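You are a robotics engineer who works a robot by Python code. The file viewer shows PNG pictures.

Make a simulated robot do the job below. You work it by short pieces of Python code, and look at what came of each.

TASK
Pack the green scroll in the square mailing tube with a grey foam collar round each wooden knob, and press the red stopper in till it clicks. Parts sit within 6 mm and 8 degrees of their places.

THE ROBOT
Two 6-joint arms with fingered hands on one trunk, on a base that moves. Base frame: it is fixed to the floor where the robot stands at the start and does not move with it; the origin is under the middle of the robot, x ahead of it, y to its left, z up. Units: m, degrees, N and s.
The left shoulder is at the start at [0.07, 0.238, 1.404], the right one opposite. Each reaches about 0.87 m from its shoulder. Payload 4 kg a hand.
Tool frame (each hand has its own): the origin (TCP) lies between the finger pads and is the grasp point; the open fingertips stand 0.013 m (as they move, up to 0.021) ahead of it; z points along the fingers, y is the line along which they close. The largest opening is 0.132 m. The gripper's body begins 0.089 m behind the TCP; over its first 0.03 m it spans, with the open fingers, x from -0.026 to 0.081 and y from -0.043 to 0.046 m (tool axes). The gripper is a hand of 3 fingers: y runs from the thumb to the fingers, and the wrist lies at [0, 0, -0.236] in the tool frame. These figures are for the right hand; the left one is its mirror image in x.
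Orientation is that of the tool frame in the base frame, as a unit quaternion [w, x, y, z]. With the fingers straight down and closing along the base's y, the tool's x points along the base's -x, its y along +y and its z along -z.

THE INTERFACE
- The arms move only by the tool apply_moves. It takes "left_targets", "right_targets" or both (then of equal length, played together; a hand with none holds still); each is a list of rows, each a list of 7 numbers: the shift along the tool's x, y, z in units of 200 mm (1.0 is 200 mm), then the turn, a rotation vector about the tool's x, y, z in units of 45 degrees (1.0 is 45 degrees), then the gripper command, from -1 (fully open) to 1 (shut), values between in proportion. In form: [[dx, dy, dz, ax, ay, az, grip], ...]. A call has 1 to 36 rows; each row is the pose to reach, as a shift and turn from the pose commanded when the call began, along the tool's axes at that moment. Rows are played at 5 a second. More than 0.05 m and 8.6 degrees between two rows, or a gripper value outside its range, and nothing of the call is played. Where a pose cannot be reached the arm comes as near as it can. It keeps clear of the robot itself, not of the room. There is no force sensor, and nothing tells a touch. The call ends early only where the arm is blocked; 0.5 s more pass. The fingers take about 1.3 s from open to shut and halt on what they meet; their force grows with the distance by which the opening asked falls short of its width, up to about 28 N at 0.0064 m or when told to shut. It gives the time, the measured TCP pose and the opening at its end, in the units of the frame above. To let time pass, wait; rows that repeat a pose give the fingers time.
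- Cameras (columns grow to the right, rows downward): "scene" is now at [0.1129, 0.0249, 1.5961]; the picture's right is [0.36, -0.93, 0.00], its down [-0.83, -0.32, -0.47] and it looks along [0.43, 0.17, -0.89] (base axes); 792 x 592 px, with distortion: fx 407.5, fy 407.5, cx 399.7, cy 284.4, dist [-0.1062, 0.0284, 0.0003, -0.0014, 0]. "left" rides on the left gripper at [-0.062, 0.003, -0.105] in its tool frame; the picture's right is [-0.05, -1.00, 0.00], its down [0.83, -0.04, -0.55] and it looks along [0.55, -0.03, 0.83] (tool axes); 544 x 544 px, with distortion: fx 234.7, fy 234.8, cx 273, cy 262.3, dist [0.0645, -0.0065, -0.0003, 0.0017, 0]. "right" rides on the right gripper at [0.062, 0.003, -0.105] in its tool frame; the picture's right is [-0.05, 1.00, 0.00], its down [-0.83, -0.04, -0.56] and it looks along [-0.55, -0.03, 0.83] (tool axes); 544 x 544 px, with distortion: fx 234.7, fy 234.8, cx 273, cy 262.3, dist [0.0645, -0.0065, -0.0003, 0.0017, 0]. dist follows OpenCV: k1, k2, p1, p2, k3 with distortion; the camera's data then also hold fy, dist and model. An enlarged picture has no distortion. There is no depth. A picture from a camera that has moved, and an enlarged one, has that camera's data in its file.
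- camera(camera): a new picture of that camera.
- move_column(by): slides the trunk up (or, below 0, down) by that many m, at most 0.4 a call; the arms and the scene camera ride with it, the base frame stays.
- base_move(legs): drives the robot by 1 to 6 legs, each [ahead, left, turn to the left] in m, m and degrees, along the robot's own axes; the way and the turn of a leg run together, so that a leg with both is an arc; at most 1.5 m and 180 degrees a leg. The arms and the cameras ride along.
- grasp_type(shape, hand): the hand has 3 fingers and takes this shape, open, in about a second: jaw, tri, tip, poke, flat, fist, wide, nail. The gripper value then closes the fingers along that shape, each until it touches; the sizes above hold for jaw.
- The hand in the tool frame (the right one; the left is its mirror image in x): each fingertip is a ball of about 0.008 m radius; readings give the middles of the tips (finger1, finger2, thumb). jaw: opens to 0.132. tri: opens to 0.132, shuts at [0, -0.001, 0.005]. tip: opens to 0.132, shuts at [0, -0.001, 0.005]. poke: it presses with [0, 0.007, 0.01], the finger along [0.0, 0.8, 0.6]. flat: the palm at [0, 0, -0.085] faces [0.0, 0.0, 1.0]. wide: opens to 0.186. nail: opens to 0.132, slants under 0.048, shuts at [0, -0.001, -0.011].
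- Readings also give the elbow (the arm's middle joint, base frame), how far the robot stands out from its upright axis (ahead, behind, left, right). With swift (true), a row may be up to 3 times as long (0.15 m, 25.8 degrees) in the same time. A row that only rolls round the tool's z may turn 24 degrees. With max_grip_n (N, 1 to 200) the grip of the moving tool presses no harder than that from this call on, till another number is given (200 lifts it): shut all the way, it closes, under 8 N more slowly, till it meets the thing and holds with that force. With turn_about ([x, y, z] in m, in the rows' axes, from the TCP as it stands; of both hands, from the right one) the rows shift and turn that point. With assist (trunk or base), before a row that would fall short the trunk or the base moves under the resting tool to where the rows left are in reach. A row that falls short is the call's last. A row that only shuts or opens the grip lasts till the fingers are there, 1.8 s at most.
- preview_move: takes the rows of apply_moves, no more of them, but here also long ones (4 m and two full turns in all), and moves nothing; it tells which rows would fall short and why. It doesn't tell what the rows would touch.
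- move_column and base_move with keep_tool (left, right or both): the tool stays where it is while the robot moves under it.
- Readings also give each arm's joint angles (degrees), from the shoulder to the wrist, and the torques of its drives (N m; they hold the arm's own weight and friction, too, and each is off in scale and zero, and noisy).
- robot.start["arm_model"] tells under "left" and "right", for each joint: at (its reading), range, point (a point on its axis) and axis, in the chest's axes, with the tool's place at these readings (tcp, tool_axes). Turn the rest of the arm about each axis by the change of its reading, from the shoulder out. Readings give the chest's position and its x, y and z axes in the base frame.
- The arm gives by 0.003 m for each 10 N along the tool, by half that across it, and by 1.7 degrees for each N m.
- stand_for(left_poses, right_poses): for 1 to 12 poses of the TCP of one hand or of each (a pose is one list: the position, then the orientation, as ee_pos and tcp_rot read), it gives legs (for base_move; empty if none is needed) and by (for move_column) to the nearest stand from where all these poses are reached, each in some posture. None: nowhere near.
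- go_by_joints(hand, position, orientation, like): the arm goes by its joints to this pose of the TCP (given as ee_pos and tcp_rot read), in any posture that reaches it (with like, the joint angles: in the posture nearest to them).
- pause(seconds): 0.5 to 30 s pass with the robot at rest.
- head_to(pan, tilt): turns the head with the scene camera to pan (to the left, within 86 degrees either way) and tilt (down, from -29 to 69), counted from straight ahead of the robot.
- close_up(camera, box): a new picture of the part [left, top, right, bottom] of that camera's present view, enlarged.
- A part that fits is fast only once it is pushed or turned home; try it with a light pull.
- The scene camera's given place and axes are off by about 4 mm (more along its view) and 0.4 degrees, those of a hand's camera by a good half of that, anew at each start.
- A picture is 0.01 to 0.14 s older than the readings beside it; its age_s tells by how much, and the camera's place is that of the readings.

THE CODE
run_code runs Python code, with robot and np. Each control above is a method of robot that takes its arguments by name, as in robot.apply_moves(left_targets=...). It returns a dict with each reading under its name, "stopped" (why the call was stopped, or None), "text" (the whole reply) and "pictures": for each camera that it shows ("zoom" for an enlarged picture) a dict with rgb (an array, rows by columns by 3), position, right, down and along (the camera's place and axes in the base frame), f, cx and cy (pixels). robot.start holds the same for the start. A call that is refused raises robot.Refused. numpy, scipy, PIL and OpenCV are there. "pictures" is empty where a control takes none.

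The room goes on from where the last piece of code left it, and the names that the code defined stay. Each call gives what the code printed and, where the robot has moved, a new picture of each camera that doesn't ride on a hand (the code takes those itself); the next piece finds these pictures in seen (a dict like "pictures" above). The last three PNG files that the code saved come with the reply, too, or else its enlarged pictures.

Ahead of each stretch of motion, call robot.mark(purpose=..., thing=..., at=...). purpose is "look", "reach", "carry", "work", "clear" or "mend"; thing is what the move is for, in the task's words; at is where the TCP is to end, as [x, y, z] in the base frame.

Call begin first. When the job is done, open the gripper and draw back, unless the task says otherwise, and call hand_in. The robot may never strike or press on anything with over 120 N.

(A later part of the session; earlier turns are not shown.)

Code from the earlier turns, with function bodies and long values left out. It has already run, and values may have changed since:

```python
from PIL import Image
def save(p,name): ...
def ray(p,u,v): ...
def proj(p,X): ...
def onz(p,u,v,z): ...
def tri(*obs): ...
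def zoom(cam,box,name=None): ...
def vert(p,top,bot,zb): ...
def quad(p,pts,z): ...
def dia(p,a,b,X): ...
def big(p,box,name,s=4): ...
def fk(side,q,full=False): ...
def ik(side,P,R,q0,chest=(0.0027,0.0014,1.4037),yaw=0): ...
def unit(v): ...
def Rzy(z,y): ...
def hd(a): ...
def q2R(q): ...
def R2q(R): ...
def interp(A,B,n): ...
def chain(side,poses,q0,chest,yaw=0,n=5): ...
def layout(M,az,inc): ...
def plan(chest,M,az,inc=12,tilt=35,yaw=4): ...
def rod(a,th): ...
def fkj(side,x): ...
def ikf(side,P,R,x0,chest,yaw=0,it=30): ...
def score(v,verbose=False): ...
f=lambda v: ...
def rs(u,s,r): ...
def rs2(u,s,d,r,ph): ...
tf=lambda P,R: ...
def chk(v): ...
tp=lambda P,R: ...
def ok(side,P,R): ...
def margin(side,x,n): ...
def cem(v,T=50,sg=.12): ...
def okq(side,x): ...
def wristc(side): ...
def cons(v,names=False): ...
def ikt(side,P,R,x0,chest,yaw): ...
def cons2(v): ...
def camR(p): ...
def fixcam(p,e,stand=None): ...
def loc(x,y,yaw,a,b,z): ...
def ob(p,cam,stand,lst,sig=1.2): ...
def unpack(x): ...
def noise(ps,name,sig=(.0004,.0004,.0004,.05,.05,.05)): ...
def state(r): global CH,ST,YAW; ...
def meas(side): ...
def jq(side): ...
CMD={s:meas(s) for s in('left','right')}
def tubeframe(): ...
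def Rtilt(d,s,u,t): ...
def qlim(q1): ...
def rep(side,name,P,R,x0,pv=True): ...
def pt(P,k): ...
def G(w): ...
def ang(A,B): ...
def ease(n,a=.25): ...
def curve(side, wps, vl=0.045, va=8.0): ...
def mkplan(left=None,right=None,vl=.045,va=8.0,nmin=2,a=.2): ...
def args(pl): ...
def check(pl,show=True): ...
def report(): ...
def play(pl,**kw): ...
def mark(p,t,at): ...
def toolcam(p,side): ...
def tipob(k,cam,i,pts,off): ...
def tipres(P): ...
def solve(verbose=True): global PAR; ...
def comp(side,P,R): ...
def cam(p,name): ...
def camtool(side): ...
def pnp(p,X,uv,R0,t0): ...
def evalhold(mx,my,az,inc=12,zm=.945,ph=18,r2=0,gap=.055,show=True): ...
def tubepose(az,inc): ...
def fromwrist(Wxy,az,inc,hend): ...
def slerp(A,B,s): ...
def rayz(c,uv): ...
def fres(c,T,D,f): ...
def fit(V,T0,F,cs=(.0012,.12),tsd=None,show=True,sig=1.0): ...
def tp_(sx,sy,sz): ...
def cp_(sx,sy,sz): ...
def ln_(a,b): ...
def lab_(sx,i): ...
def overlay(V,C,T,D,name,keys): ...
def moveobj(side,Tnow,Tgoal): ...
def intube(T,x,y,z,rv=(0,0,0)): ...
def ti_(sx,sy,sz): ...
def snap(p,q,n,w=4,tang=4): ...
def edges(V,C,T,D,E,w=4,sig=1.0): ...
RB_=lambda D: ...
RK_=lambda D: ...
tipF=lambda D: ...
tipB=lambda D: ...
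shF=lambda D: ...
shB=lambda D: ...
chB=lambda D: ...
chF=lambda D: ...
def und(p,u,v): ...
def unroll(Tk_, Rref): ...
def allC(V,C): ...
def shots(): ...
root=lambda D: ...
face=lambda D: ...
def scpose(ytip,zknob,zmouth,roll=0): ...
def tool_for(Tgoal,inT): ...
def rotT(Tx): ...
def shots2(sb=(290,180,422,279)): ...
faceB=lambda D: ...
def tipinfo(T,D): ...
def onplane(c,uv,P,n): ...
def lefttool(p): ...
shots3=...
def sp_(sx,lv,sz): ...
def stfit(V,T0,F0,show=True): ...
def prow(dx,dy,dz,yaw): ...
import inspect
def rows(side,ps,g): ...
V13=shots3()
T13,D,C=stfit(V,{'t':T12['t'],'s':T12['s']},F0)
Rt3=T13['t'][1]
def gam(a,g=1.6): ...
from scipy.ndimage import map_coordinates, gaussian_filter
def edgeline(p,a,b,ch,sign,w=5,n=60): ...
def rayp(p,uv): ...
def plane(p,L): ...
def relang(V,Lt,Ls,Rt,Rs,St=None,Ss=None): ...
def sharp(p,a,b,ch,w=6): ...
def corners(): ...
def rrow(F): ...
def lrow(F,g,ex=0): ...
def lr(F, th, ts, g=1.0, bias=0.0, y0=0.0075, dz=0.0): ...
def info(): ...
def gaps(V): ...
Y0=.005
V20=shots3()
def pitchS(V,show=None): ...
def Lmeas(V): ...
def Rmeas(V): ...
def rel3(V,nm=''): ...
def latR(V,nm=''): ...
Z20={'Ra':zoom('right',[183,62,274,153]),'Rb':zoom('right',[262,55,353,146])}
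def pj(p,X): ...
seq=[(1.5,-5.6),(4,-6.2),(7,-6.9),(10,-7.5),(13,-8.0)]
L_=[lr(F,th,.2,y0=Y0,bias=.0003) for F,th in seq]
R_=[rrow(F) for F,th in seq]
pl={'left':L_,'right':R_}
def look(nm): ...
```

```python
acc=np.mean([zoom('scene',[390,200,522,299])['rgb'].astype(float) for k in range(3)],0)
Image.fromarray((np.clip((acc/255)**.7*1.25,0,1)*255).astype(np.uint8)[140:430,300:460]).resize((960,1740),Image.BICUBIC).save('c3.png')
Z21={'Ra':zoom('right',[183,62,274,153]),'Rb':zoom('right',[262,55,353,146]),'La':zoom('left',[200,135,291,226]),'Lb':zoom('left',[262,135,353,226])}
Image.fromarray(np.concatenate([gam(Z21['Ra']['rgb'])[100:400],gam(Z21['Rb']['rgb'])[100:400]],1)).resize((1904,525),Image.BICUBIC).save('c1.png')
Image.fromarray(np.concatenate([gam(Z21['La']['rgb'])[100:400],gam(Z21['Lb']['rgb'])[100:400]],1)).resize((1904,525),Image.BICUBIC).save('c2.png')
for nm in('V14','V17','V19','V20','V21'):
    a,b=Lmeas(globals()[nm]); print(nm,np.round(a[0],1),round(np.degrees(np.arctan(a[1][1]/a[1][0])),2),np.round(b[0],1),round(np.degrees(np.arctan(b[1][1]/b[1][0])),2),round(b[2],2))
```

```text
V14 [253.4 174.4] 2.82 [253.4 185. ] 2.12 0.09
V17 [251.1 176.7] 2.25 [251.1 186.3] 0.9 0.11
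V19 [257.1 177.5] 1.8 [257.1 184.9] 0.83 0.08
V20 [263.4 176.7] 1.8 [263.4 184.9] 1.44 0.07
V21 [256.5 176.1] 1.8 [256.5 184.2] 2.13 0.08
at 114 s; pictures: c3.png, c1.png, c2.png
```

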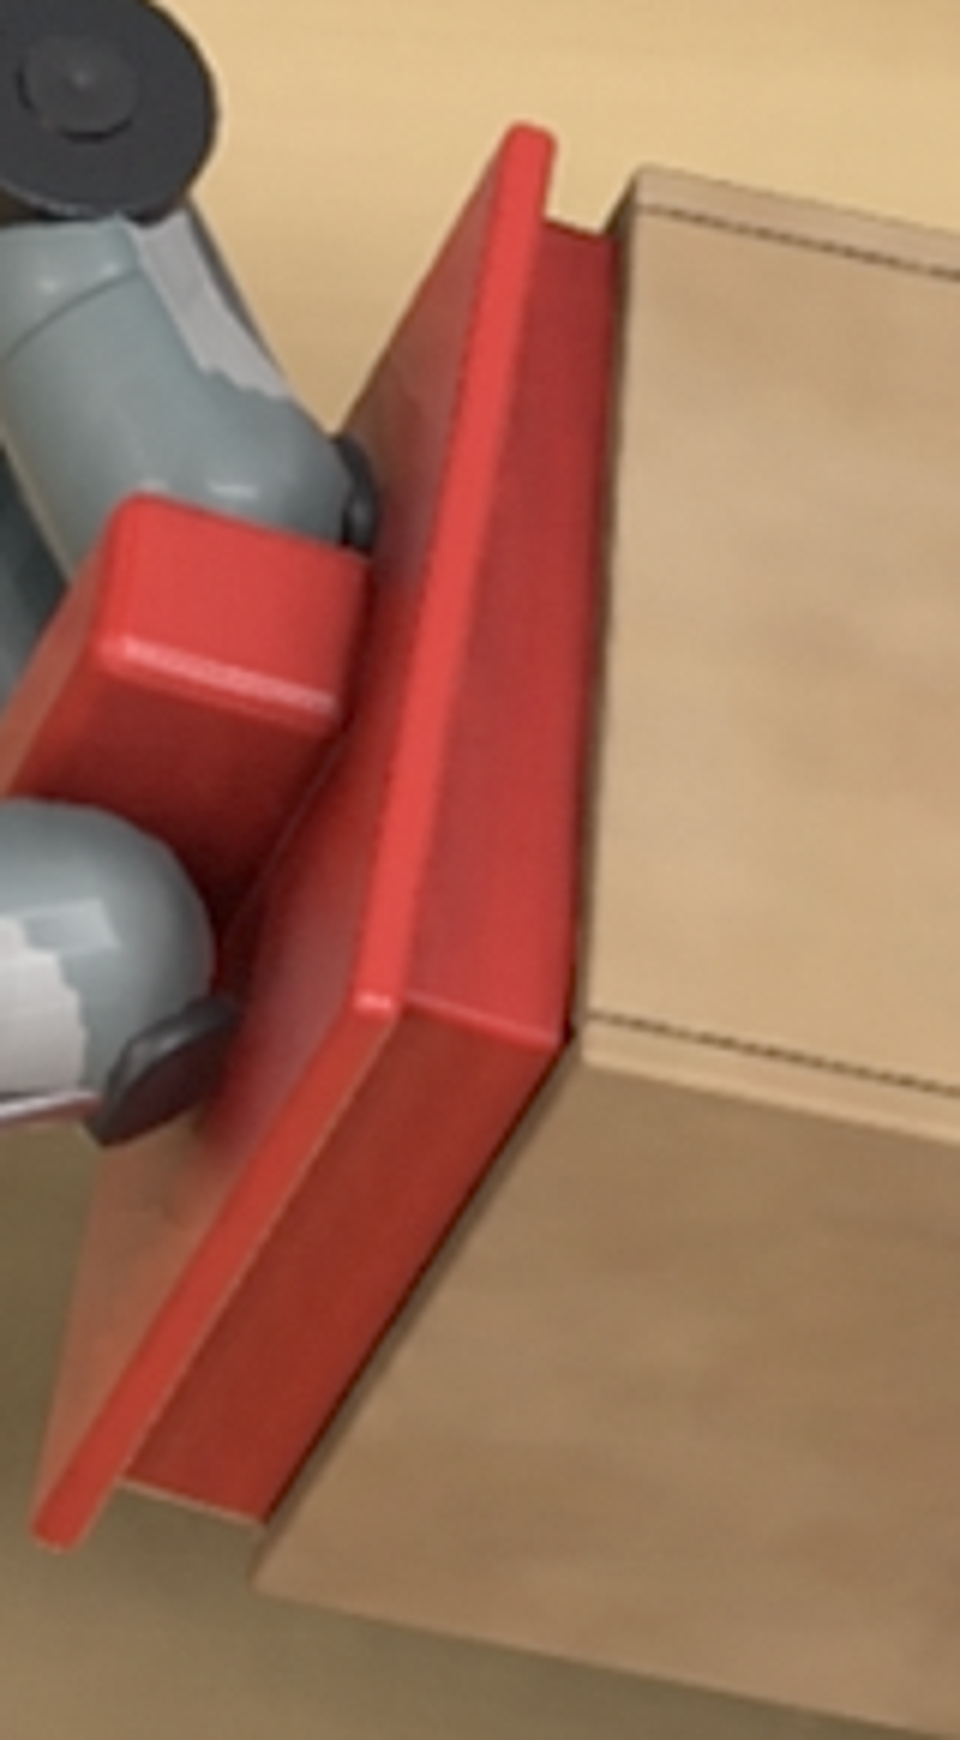

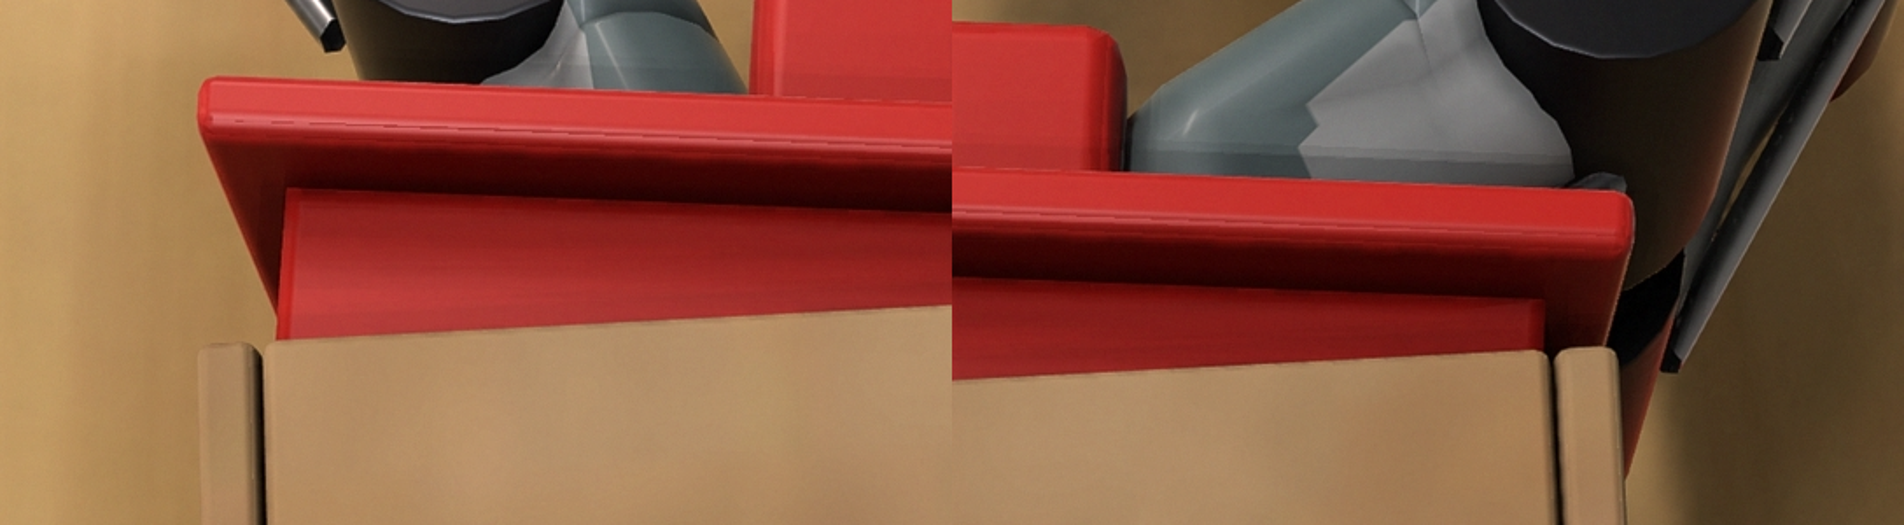

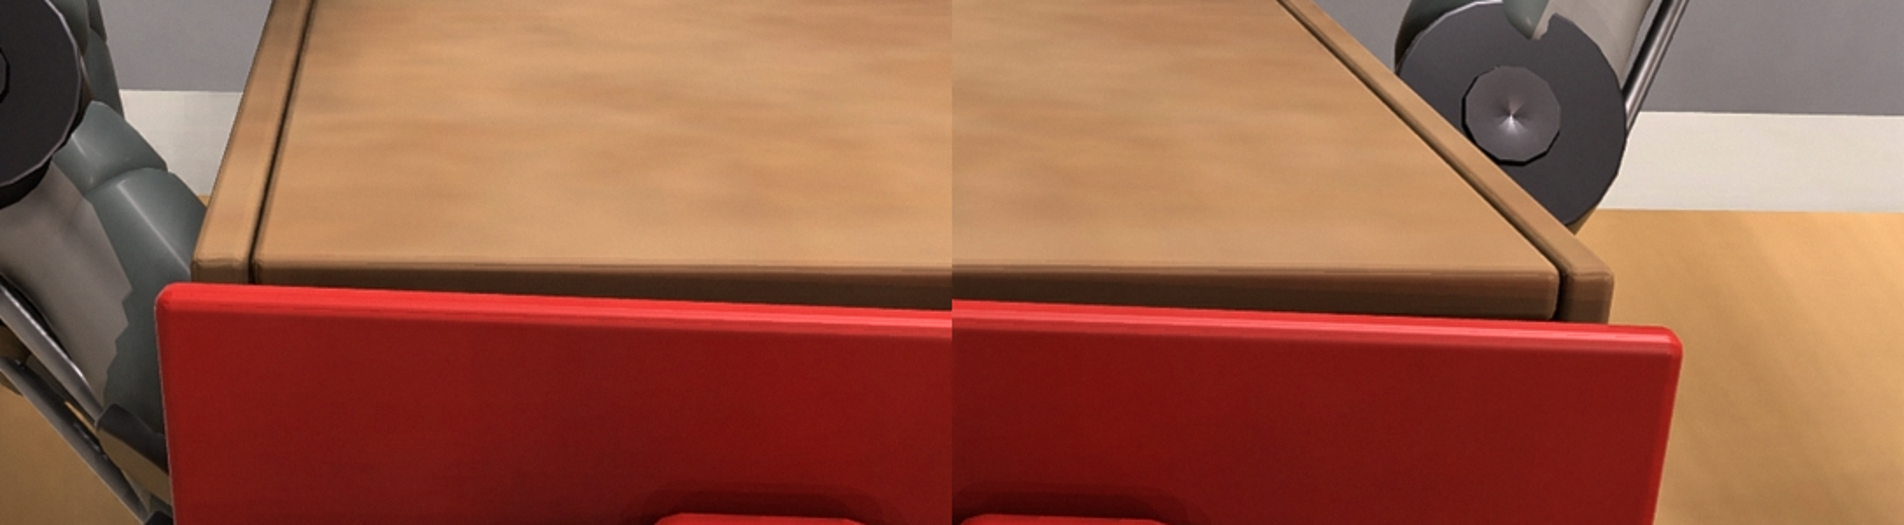

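```python
src=inspect.getsource(Lmeas).replace('np.arange(1.8,3.8,.03)','np.arange(-.5,3.8,.03)'); exec(src)
for nm in('Vb','V13','V14','V15','V16','V17','V18','V19','V20','V21'):
    a,b=Lmeas(globals()[nm]); print(np.round(a[0],1),round(np.degrees(np.arctan(a[1][1]/a[1][0])),2),np.round(b[0],1),round(np.degrees(np.arctan(b[1][1]/b[1][0])),2),end=' '); rel3(globals()[nm],nm)
```

```text
[250.5 172.5] 2.74 [250.5 184.2] 2.39 Vb near out 9.32 up -0.16 | far out 10.83 up -0.06
[251.4 174. ] 2.74 [251.4 184.8] 2.36 V13 near out 8.95 up -0.09 | far out 10.82 up 0.08
[253.4 174.4] 2.83 [253.4 185. ] 2.12 V14 near out 8.09 up -0.09 | far out 10.89 up 0.04
[251.6 174.2] 2.29 [251.6 183.9] 1.58 V15 near out 8.62 up 0.10 | far out 11.15 up 0.16
[248.8 172.5] 2.68 [248.8 184.8] 3.87 V16 near out 9.35 up -1.04 | far out 10.77 up 0.40
[251.1 176.7] 2.26 [251.1 186.3] 0.9 V17 near out 6.52 up -0.02 | far out 11.29 up 0.08
[256.2 177.6] 2.59 [256.2 184.8] 1.98 V18 near out 8.81 up 0.57 | far out 10.92 up 0.59
[257.1 177.4] 1.48 [257.1 184.9] 0.83 V19 near out 8.83 up 0.54 | far out 10.96 up 0.57
[263.4 176.5] 1.51 [263.4 184.9] 1.44 V20 near out 10.84 up 0.67 | far out 11.01 up 0.70
[256.5 175.8] 0.64 [256.5 184.2] 2.13 V21 near out 11.28 up 0.13 | far out 6.32 up 0.18
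at 114 s; pictures: none, as the robot has not moved
```

```python
def lq(F,th,ts,bias=0.,y1=.0103,g=1.):
    dx=.0004-.017*np.radians(ts)+.025*np.radians(th)+bias
    return prow(dx,y1-.00057*F-.0256*abs(np.radians(ts)),0,th)[:2]+(g,)
seq=[(13,-7,-5.5),(13,-5.5,-5),(13,-4,-4),(13,-2.7,-2.9),(13,-1.6,-2)]
L_=[lq(*s) for s in seq]
mark('work','red stopper',L_[-1][0])
r=play({'left':L_})
look('V22')
```

```text
left at [0.5084 0.2386 0.9524] err mm [-2.8  3.2  1.9] deg [ 0.18  0.1  -0.44] w 0.0169 q [ 15.1  10.2  60.2  90.9 -78.7 -12.7]
right at [0.5127 0.1564 0.9418] err mm [-0.1 -6.1 -1.3] deg [-0.74 -0.19 -0.26] w 0.0516 q [ 40.1  -8.8  40.   40.9 -89.5 -12.8]
t 115.4 chest [-0.0341  0.2504  1.4045] stopped None
["left joints allow a turn about the tool's z of: [160.0, -180.0]"]
[11.39, -2.91, 0.98, 5.03, 0.99, -0.03, 0.0] [15.38, -11.91, -0.38, 5.84, 3.24, -0.85, 0.22] [[-0.0116, 0.0119, 0.0031], [0.012, 0.0114, 0.003], [0.0002, -0.0119, 0.0003]] [[0.0127, 0.0316, 0.0045], [-0.0122, 0.0315, 0.0049], [-0.0006, -0.0353, 0.0036]]
flange outer face over rim: near 11.37 far 6.72 mm | rel yaw -5.44 | tube yaw 0.42 | fit sd 0.06 0.28
V22 near out 11.20 up 0.13 | far out 6.29 up 0.18
rim 0.14 flange 0.09 rel pitch -0.05 (sd 0.05)
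V22 seams 48.23 | plug near -24.31 far 24.17 width 48.24 centre -0.07 yaw -5.63
at 115 s; pictures: scene, VL.png, VR.png, VS.png
```

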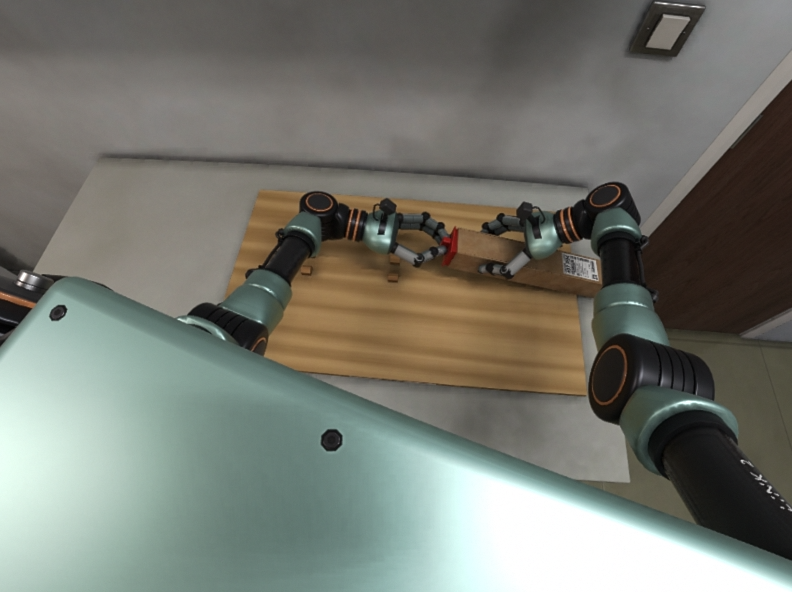

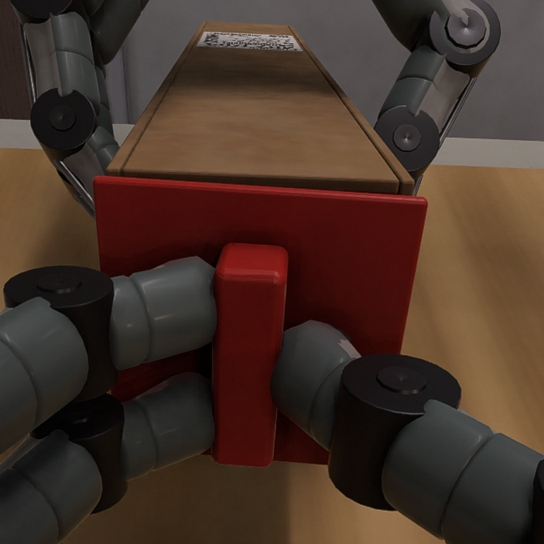

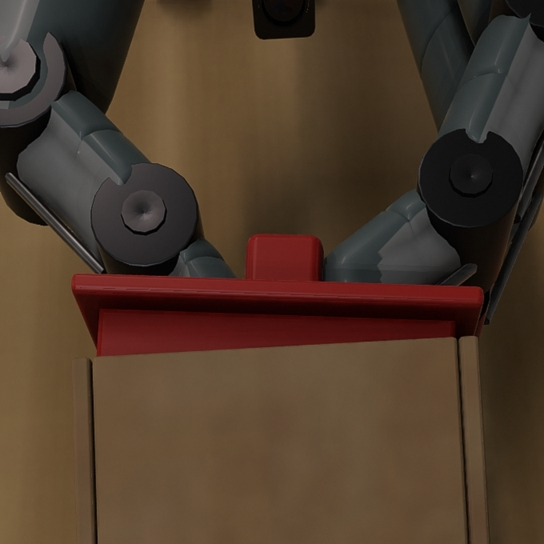

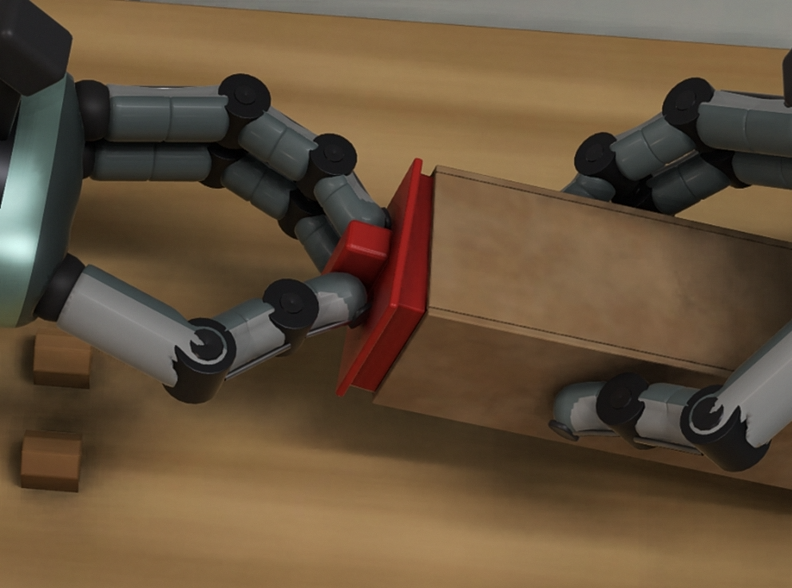

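```python
seq=[(9,-1.6,-4.8),(5,-2.2,-3.2),(2.5,-3.1,-1.8),(1.5,-3.7,-1.1)]
L_=[lq(*s,y1=.0098) for s in seq]; R_=[rrow(s[0]) for s in seq]
mark('mend','red stopper',L_[-1][0])
r=play({'left':L_,'right':R_})
look('V23')
```

```text
left at [0.5087 0.241  0.9542] err mm [-2.  -0.6  2.4] deg [ 0.1  -0.19  0.13] w 0.0162 q [ 16.6  10.4  58.   90.9 -80.5 -13.6]
right at [0.5128 0.1569 0.9417] err mm [-0.2  1.1  0.5] deg [-0.1  -0.21  0.28] w 0.0516 q [ 40.   -8.7  40.1  41.2 -89.4 -12.8]
t 116.5 chest [-0.0338  0.2503  1.4045] stopped None
["left joints allow a turn about the tool's z of: [150.0, -180.0]", "right joints allow a turn about the tool's z of: [180.0, -160.0]"]
[10.01, 2.66, 0.3, 5.9, 1.05, -0.45, 0.07] [14.73, -3.99, -0.29, 5.97, 1.12, -0.11, 0.2] [[-0.0123, 0.0106, 0.0019], [0.012, 0.0114, 0.003], [-0.0003, -0.0117, 0.0021]] [[0.0127, 0.0316, 0.0045], [-0.0122, 0.0315, 0.0049], [-0.0006, -0.0353, 0.0036]]
flange outer face over rim: near 11.43 far 7.64 mm | rel yaw -4.45 | tube yaw 0.41 | fit sd 0.07 0.32
V23 near out 11.29 up 0.12 | far out 7.31 up 0.12
rim 0.26 flange 0.25 rel pitch -0.01 (sd 0.05)
V23 seams 48.30 | plug near -24.31 far 24.13 width 48.29 centre -0.09 yaw -4.51
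at 117 s; pictures: scene, VL.png, VR.png, VS.png
```

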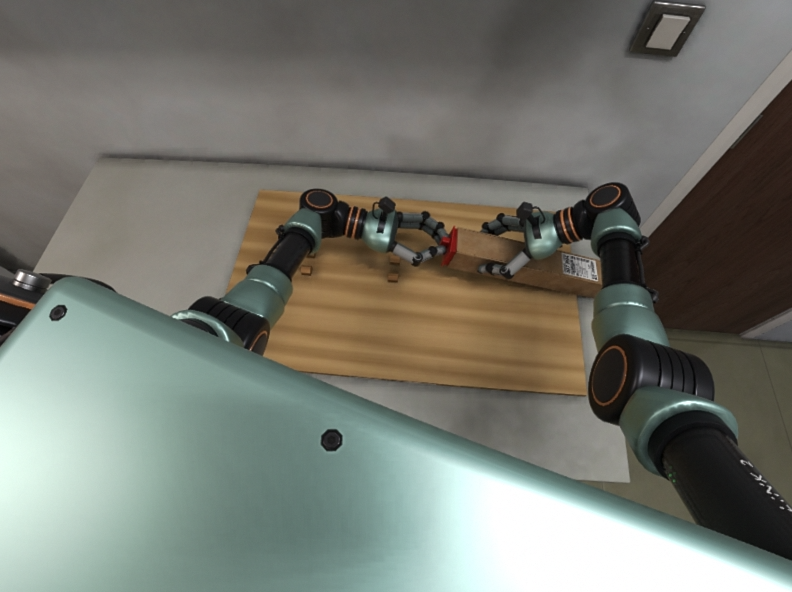

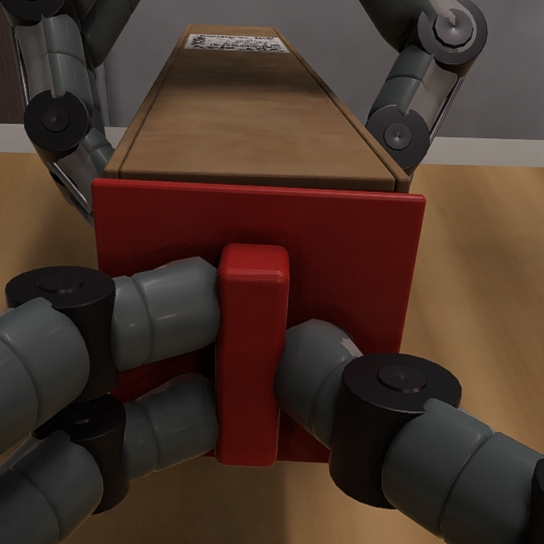

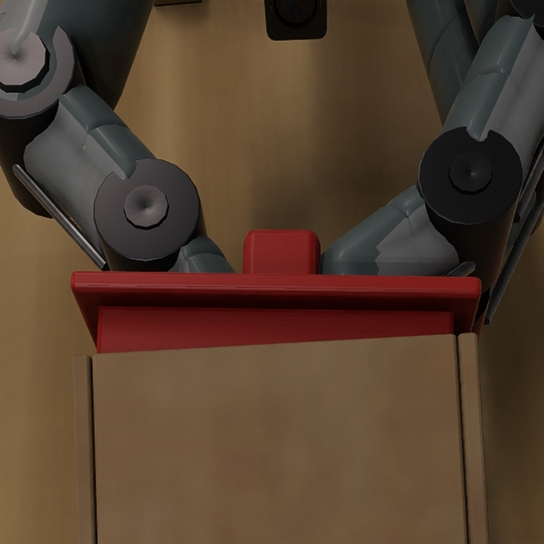

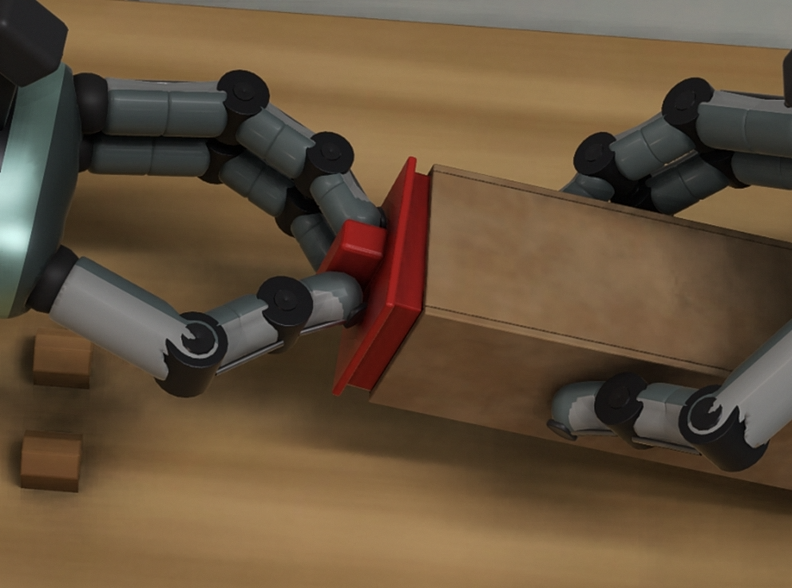

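```python
seq=[(1.5,-2.6,-3.5),(1.5,-1.4,-2.4),(1.5,-.4,-1.5),(1.5,.1,-1.0)]
L_=[lq(*s,y1=.0106) for s in seq]
print([np.round(x[0]-CMD['left'][0],4) for x in L_])
mark('mend','red stopper',L_[-1][0])
r=play({'left':L_})
look('V24')
```

```text
[array([ 0.0007, -0.0002, -0.0001]), array([0.0003, 0.0003, 0.0001]), array([0.0001, 0.0007, 0.0001]), array([-0.0001,  0.0009,  0.0002])]
left at [0.5088 0.2422 0.9537] err mm [-1.8 -0.3  1.7] deg [ 0.05 -0.12  0.03] w 0.0163 q [ 13.1  10.5  62.9  91.7 -76.3 -12.2]
right at [0.513  0.1568 0.9417] err mm [-0.   1.   0.5] deg [-0.1  -0.15  0.13] w 0.0512 q [ 40.   -8.7  40.1  41.2 -89.3 -12.7]
t 118.3 chest [-0.0341  0.2505  1.4045] stopped None
["left joints allow a turn about the tool's z of: [160.0, -180.0]"]
[10.84, 1.58, 0.32, 5.48, 1.0, -0.06, 0.05] [14.71, -3.89, -0.32, 5.93, 1.36, -0.68, 0.15] [[-0.0123, 0.0106, 0.0019], [0.012, 0.0114, 0.003], [-0.0003, -0.0117, 0.0021]] [[0.0127, 0.0316, 0.0045], [-0.0122, 0.0315, 0.0049], [-0.0006, -0.0353, 0.0036]]
flange outer face over rim: near 11.27 far 9.84 mm | rel yaw -1.68 | tube yaw 0.15 | fit sd 0.06 0.47
V24 near out 11.08 up 0.11 | far out 9.62 up 0.07
rim 0.22 flange 0.14 rel pitch -0.08 (sd 0.06)
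V24 seams 48.26 | plug near -24.18 far 24.20 width 48.36 centre 0.01 yaw -1.72
at 118 s; pictures: scene, VL.png, VR.png, VS.png
```

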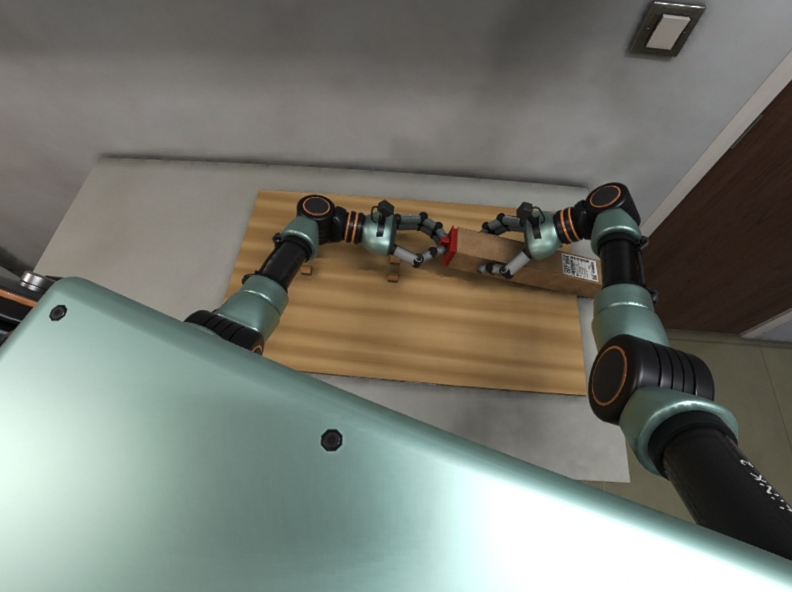

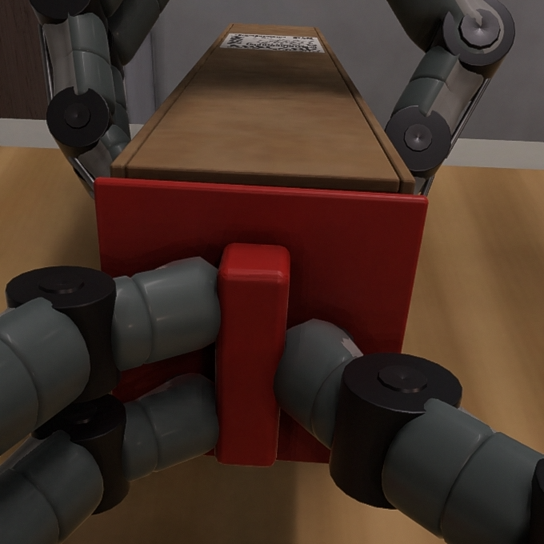

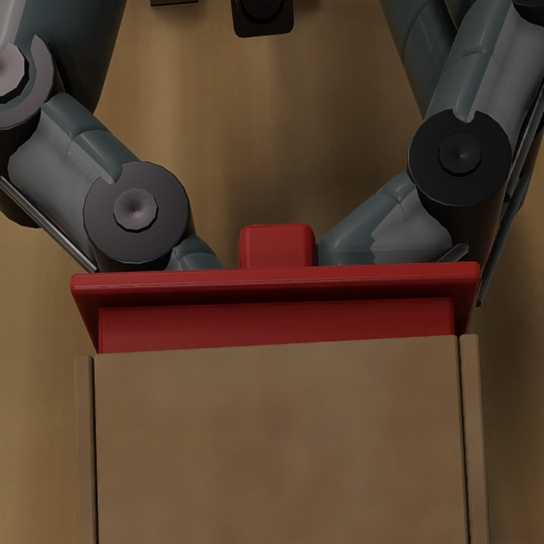

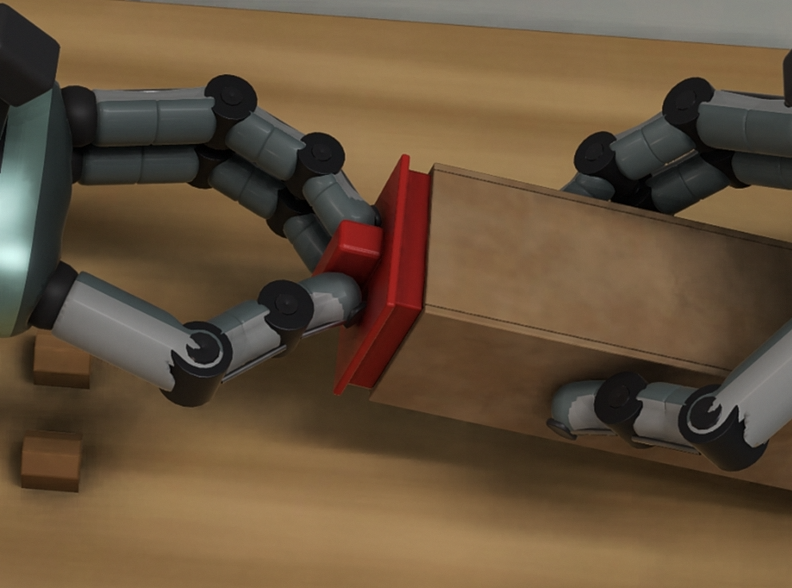

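```python
seq=[(1.5,.9,-1.0),(1.8,1.6,-.5),(4,2.4,-.4),(8,3.7,-.4),(13,5.2,-.4),(19,6.9,-.4),(25,8.4,-.4)]
L_=[lq(*s,y1=.0102) for s in seq]; R_=[rrow(s[0]) for s in seq]
pl={'left':L_,'right':R_}; check(pl,False)
mark('work','red stopper',L_[-1][0])
r=play(pl)
look('V25')
```

```text
left rows 7 min q2 margin 17.2 max|q6| 76 min q4 62 max err 0.2 min z 0.949
right rows 7 min q2 margin 6.2 max|q6| 89 min q4 37 max err 0.1 min z 0.941
['every row is in reach']
left at [0.5073 0.2371 0.9518] err mm [-3.6  8.   2.6] deg [ 0.32  0.05 -0.5 ] w 0.019 q [  6.6   9.4  71.4  91.9 -67.  -10.5]
right at [0.5143 0.157  0.9402] err mm [  1.8 -12.4  -4.8] deg [-1.34  0.21 -0.64] w 0.0514 q [ 40.6  -8.8  39.1  40.7 -89.3 -12.5]
t 120.4 chest [-0.0341  0.2504  1.4045] stopped None
["left joints allow a turn about the tool's z of: [160.0, -180.0]", "right joints allow a turn about the tool's z of: [180.0, -160.0]"]
[9.2, -7.97, 0.65, 5.91, 0.19, 0.14, 0.15] [14.54, -22.38, -0.29, 5.68, 5.94, -2.44, 0.05] [[-0.0114, 0.0131, 0.0034], [0.0121, 0.0115, 0.0033], [0.0002, -0.0102, 0.0001]] [[0.012, 0.0329, 0.0051], [-0.0122, 0.0315, 0.0049], [-0.0006, -0.0353, 0.0036]]
flange outer face over rim: near 8.40 far 9.99 mm | rel yaw 1.88 | tube yaw -0.48 | fit sd 0.06 0.29
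V25 near out 8.49 up -0.45 | far out 9.76 up 0.16
rim 0.02 flange -0.27 rel pitch -0.28 (sd 0.06)
V25 seams 48.13 | plug near -24.07 far 24.05 width 48.10 centre -0.01 yaw 1.59
at 120 s; pictures: scene, VL.png, VR.png, VS.png
```

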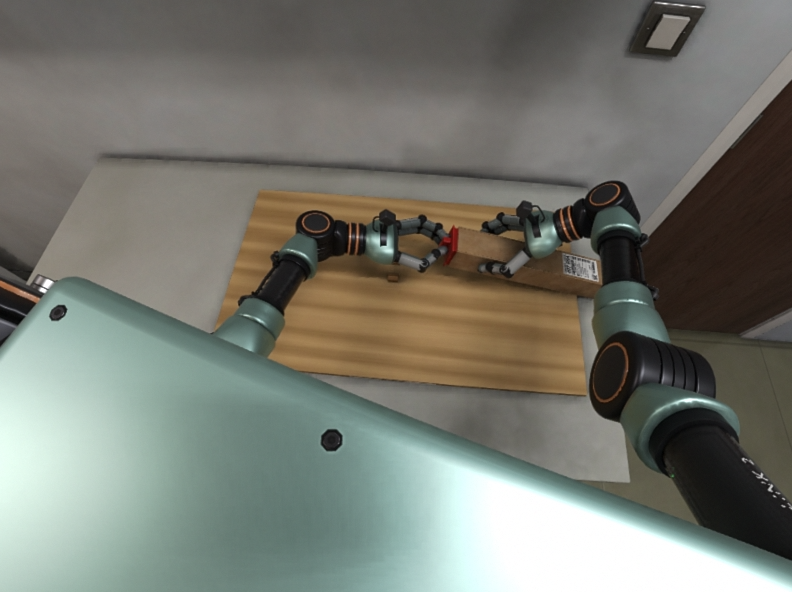

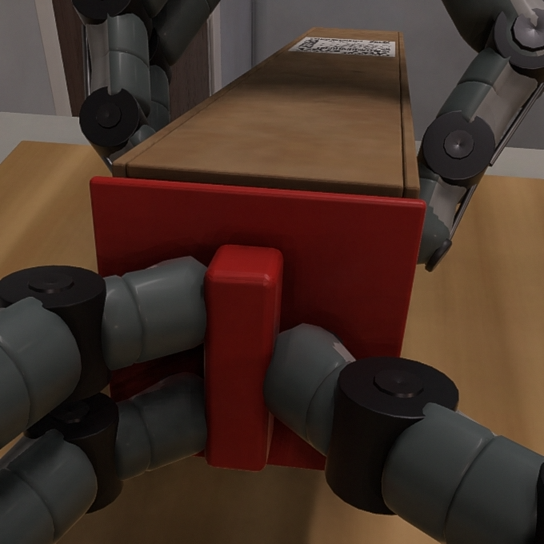

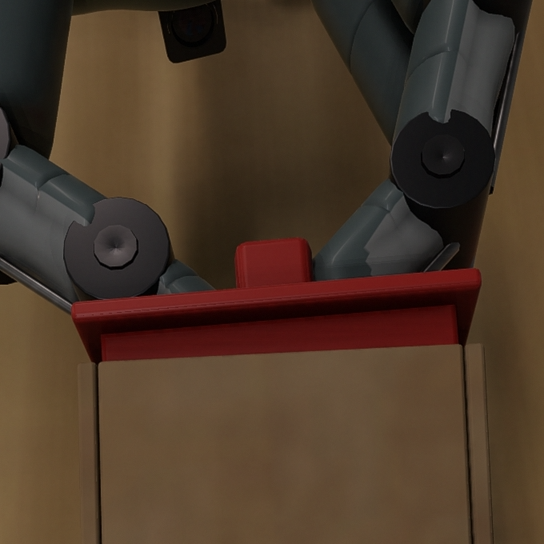

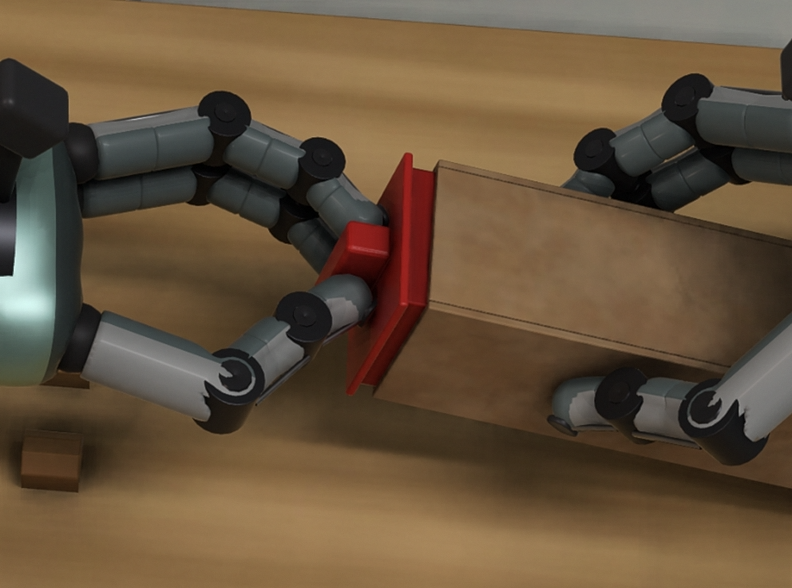

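```python
def lz(F,th,ts,dep,g=1.,bias=0.):
    dx=.0004-.017*np.radians(ts)+.025*np.radians(th)+bias
    return prow(dx,.0102-.00057*F-dep,0,th)[:2]+(g,)
seq=[(24,6.5,1.7,.0005),(23,4,1.6,.001),(23,1.5,1.2,.0015),(24,-.5,.7,.002),(26,-1.5,.3,.003),(29,-1.5,.1,.004),(31,-1.5,0,.005)]
L_=[lz(*s) for s in seq]; R_=[rrow(s[0]) for s in seq]
pl={'left':L_,'right':R_}
mark('work','red stopper',L_[-1][0])
r=play(pl)
V26=shots3(); info()
try: gaps(V26); rel3(V26,'V26'); pitchS(V26)
except Exception as e: print(e)
```

```text
left at [0.5106 0.2306 0.951 ] err mm [-0.6  9.4  3.5] deg [ 0.47  0.02 -0.03] w 0.0197 q [ 15.1   9.3  60.2  90.1 -77.4 -12.7]
right at [0.5126 0.1565 0.9411] err mm [  0.3 -16.4  -4.9] deg [-1.3   0.51 -0.93] w 0.0514 q [ 40.7  -8.9  38.7  41.  -89.2 -12.5]
t 122.1 chest [-0.0338  0.2502  1.4045] stopped None
["left joints allow a turn about the tool's z of: [160.0, -180.0]", "right joints allow a turn about the tool's z of: [180.0, -160.0]"]
[10.38, -10.23, 0.9, 5.24, 0.34, 0.01, 0.14] [16.77, -25.58, -0.36, 6.1, 6.83, -2.18, -0.17] [[-0.0114, 0.0115, 0.0021], [0.0114, 0.0109, 0.0015], [0.0002, -0.0113, 0.001]] [[0.012, 0.0329, 0.0051], [-0.0122, 0.0315, 0.0049], [-0.0006, -0.0346, 0.0041]]
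flange outer face over rim: near 2.89 far 2.78 mm | rel yaw -0.13 | tube yaw -1.47 | fit sd 0.05 0.23
V26 near out 4.07 up -1.70 | far out 2.50 up 0.40
rim -0.26 flange -0.26 rel pitch 0.01 (sd 0.10)
at 122 s; pictures: scene, VL.png, VR.png, VS.png
```

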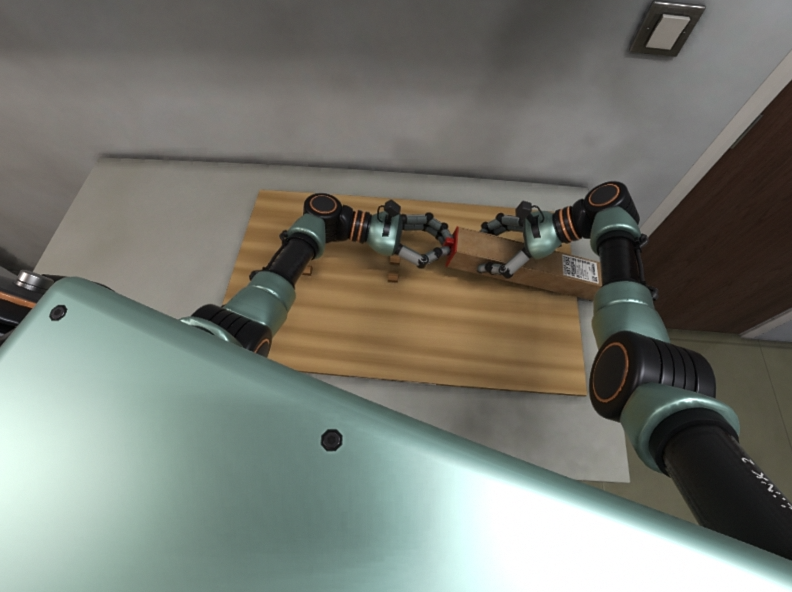

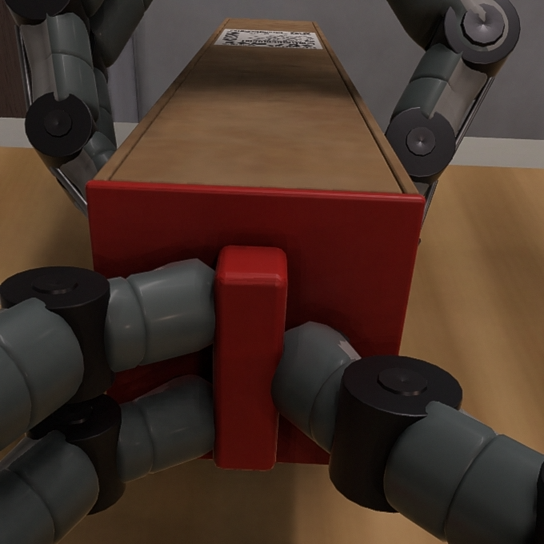

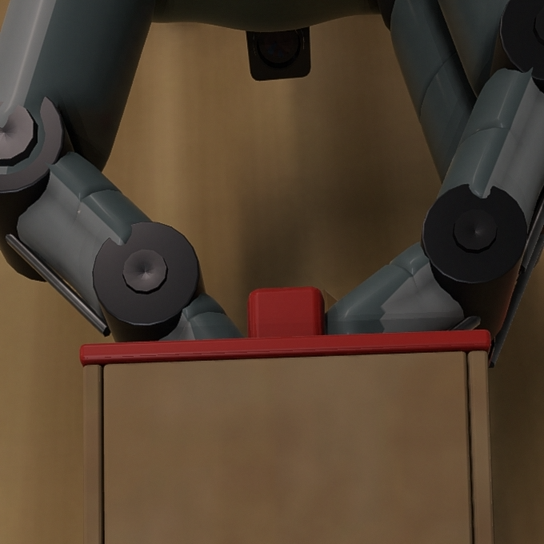

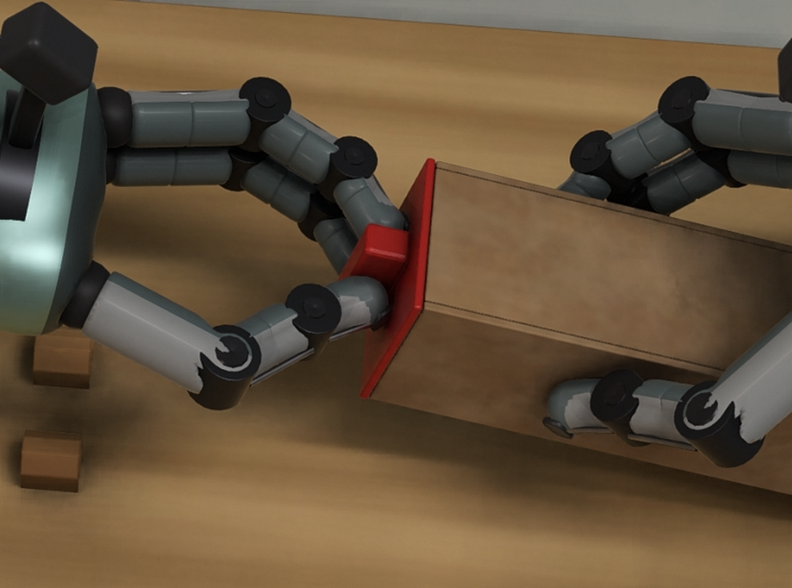

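```python
Fs=(35,40,30,17,5,-2,-7)
L_=[lz(F,-1.5,0,.008) for F in Fs]; R_=[rrow(F) for F in Fs]
pl={'left':L_,'right':R_}; check(pl,False)
mark('work','red stopper',L_[-1][0])
r=play(pl)
V27=shots3(); info(); gaps(V27)
```

```text
left rows 7 min q2 margin 16.5 max|q6| 78 min q4 57 max err 0.1 min z 0.946
right rows 7 min q2 margin 5.6 max|q6| 89 min q4 37 max err 0.1 min z 0.940
['every row is in reach']
left at [0.5076 0.2334 0.9512] err mm [-2.8 -6.  -0.1] deg [-0.23 -0.01  0.08] w 0.0146 q [ 14.6   9.5  60.6  90.9 -77.5 -12.9]
right at [0.5133 0.1555 0.9413] err mm [0.1 4.6 1.5] deg [0.59 0.29 0.31] w 0.0514 q [ 39.9  -8.7  40.1  41.4 -89.5 -12.2]
t 124.0 chest [-0.0342  0.2505  1.4045] stopped None
["left joints allow a turn about the tool's z of: [160.0, -180.0]", "right joints allow a turn about the tool's z of: [180.0, -160.0]"]
[10.62, 5.55, 0.12, 5.16, 1.38, -0.92, 0.03] [15.85, 4.17, -0.29, 5.8, -0.77, 0.59, 0.15] [[-0.0117, 0.0115, 0.0042], [0.0121, 0.0118, 0.0042], [-0.0003, -0.0109, 0.0019]] [[0.0121, 0.0323, 0.005], [-0.0122, 0.0315, 0.0049], [0.0006, -0.0359, 0.0036]]
flange outer face over rim: near 2.90 far 2.82 mm | rel yaw -0.09 | tube yaw -1.61 | fit sd 0.05 0.25
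at 124 s; pictures: scene, VL.png, VR.png, VS.png
```

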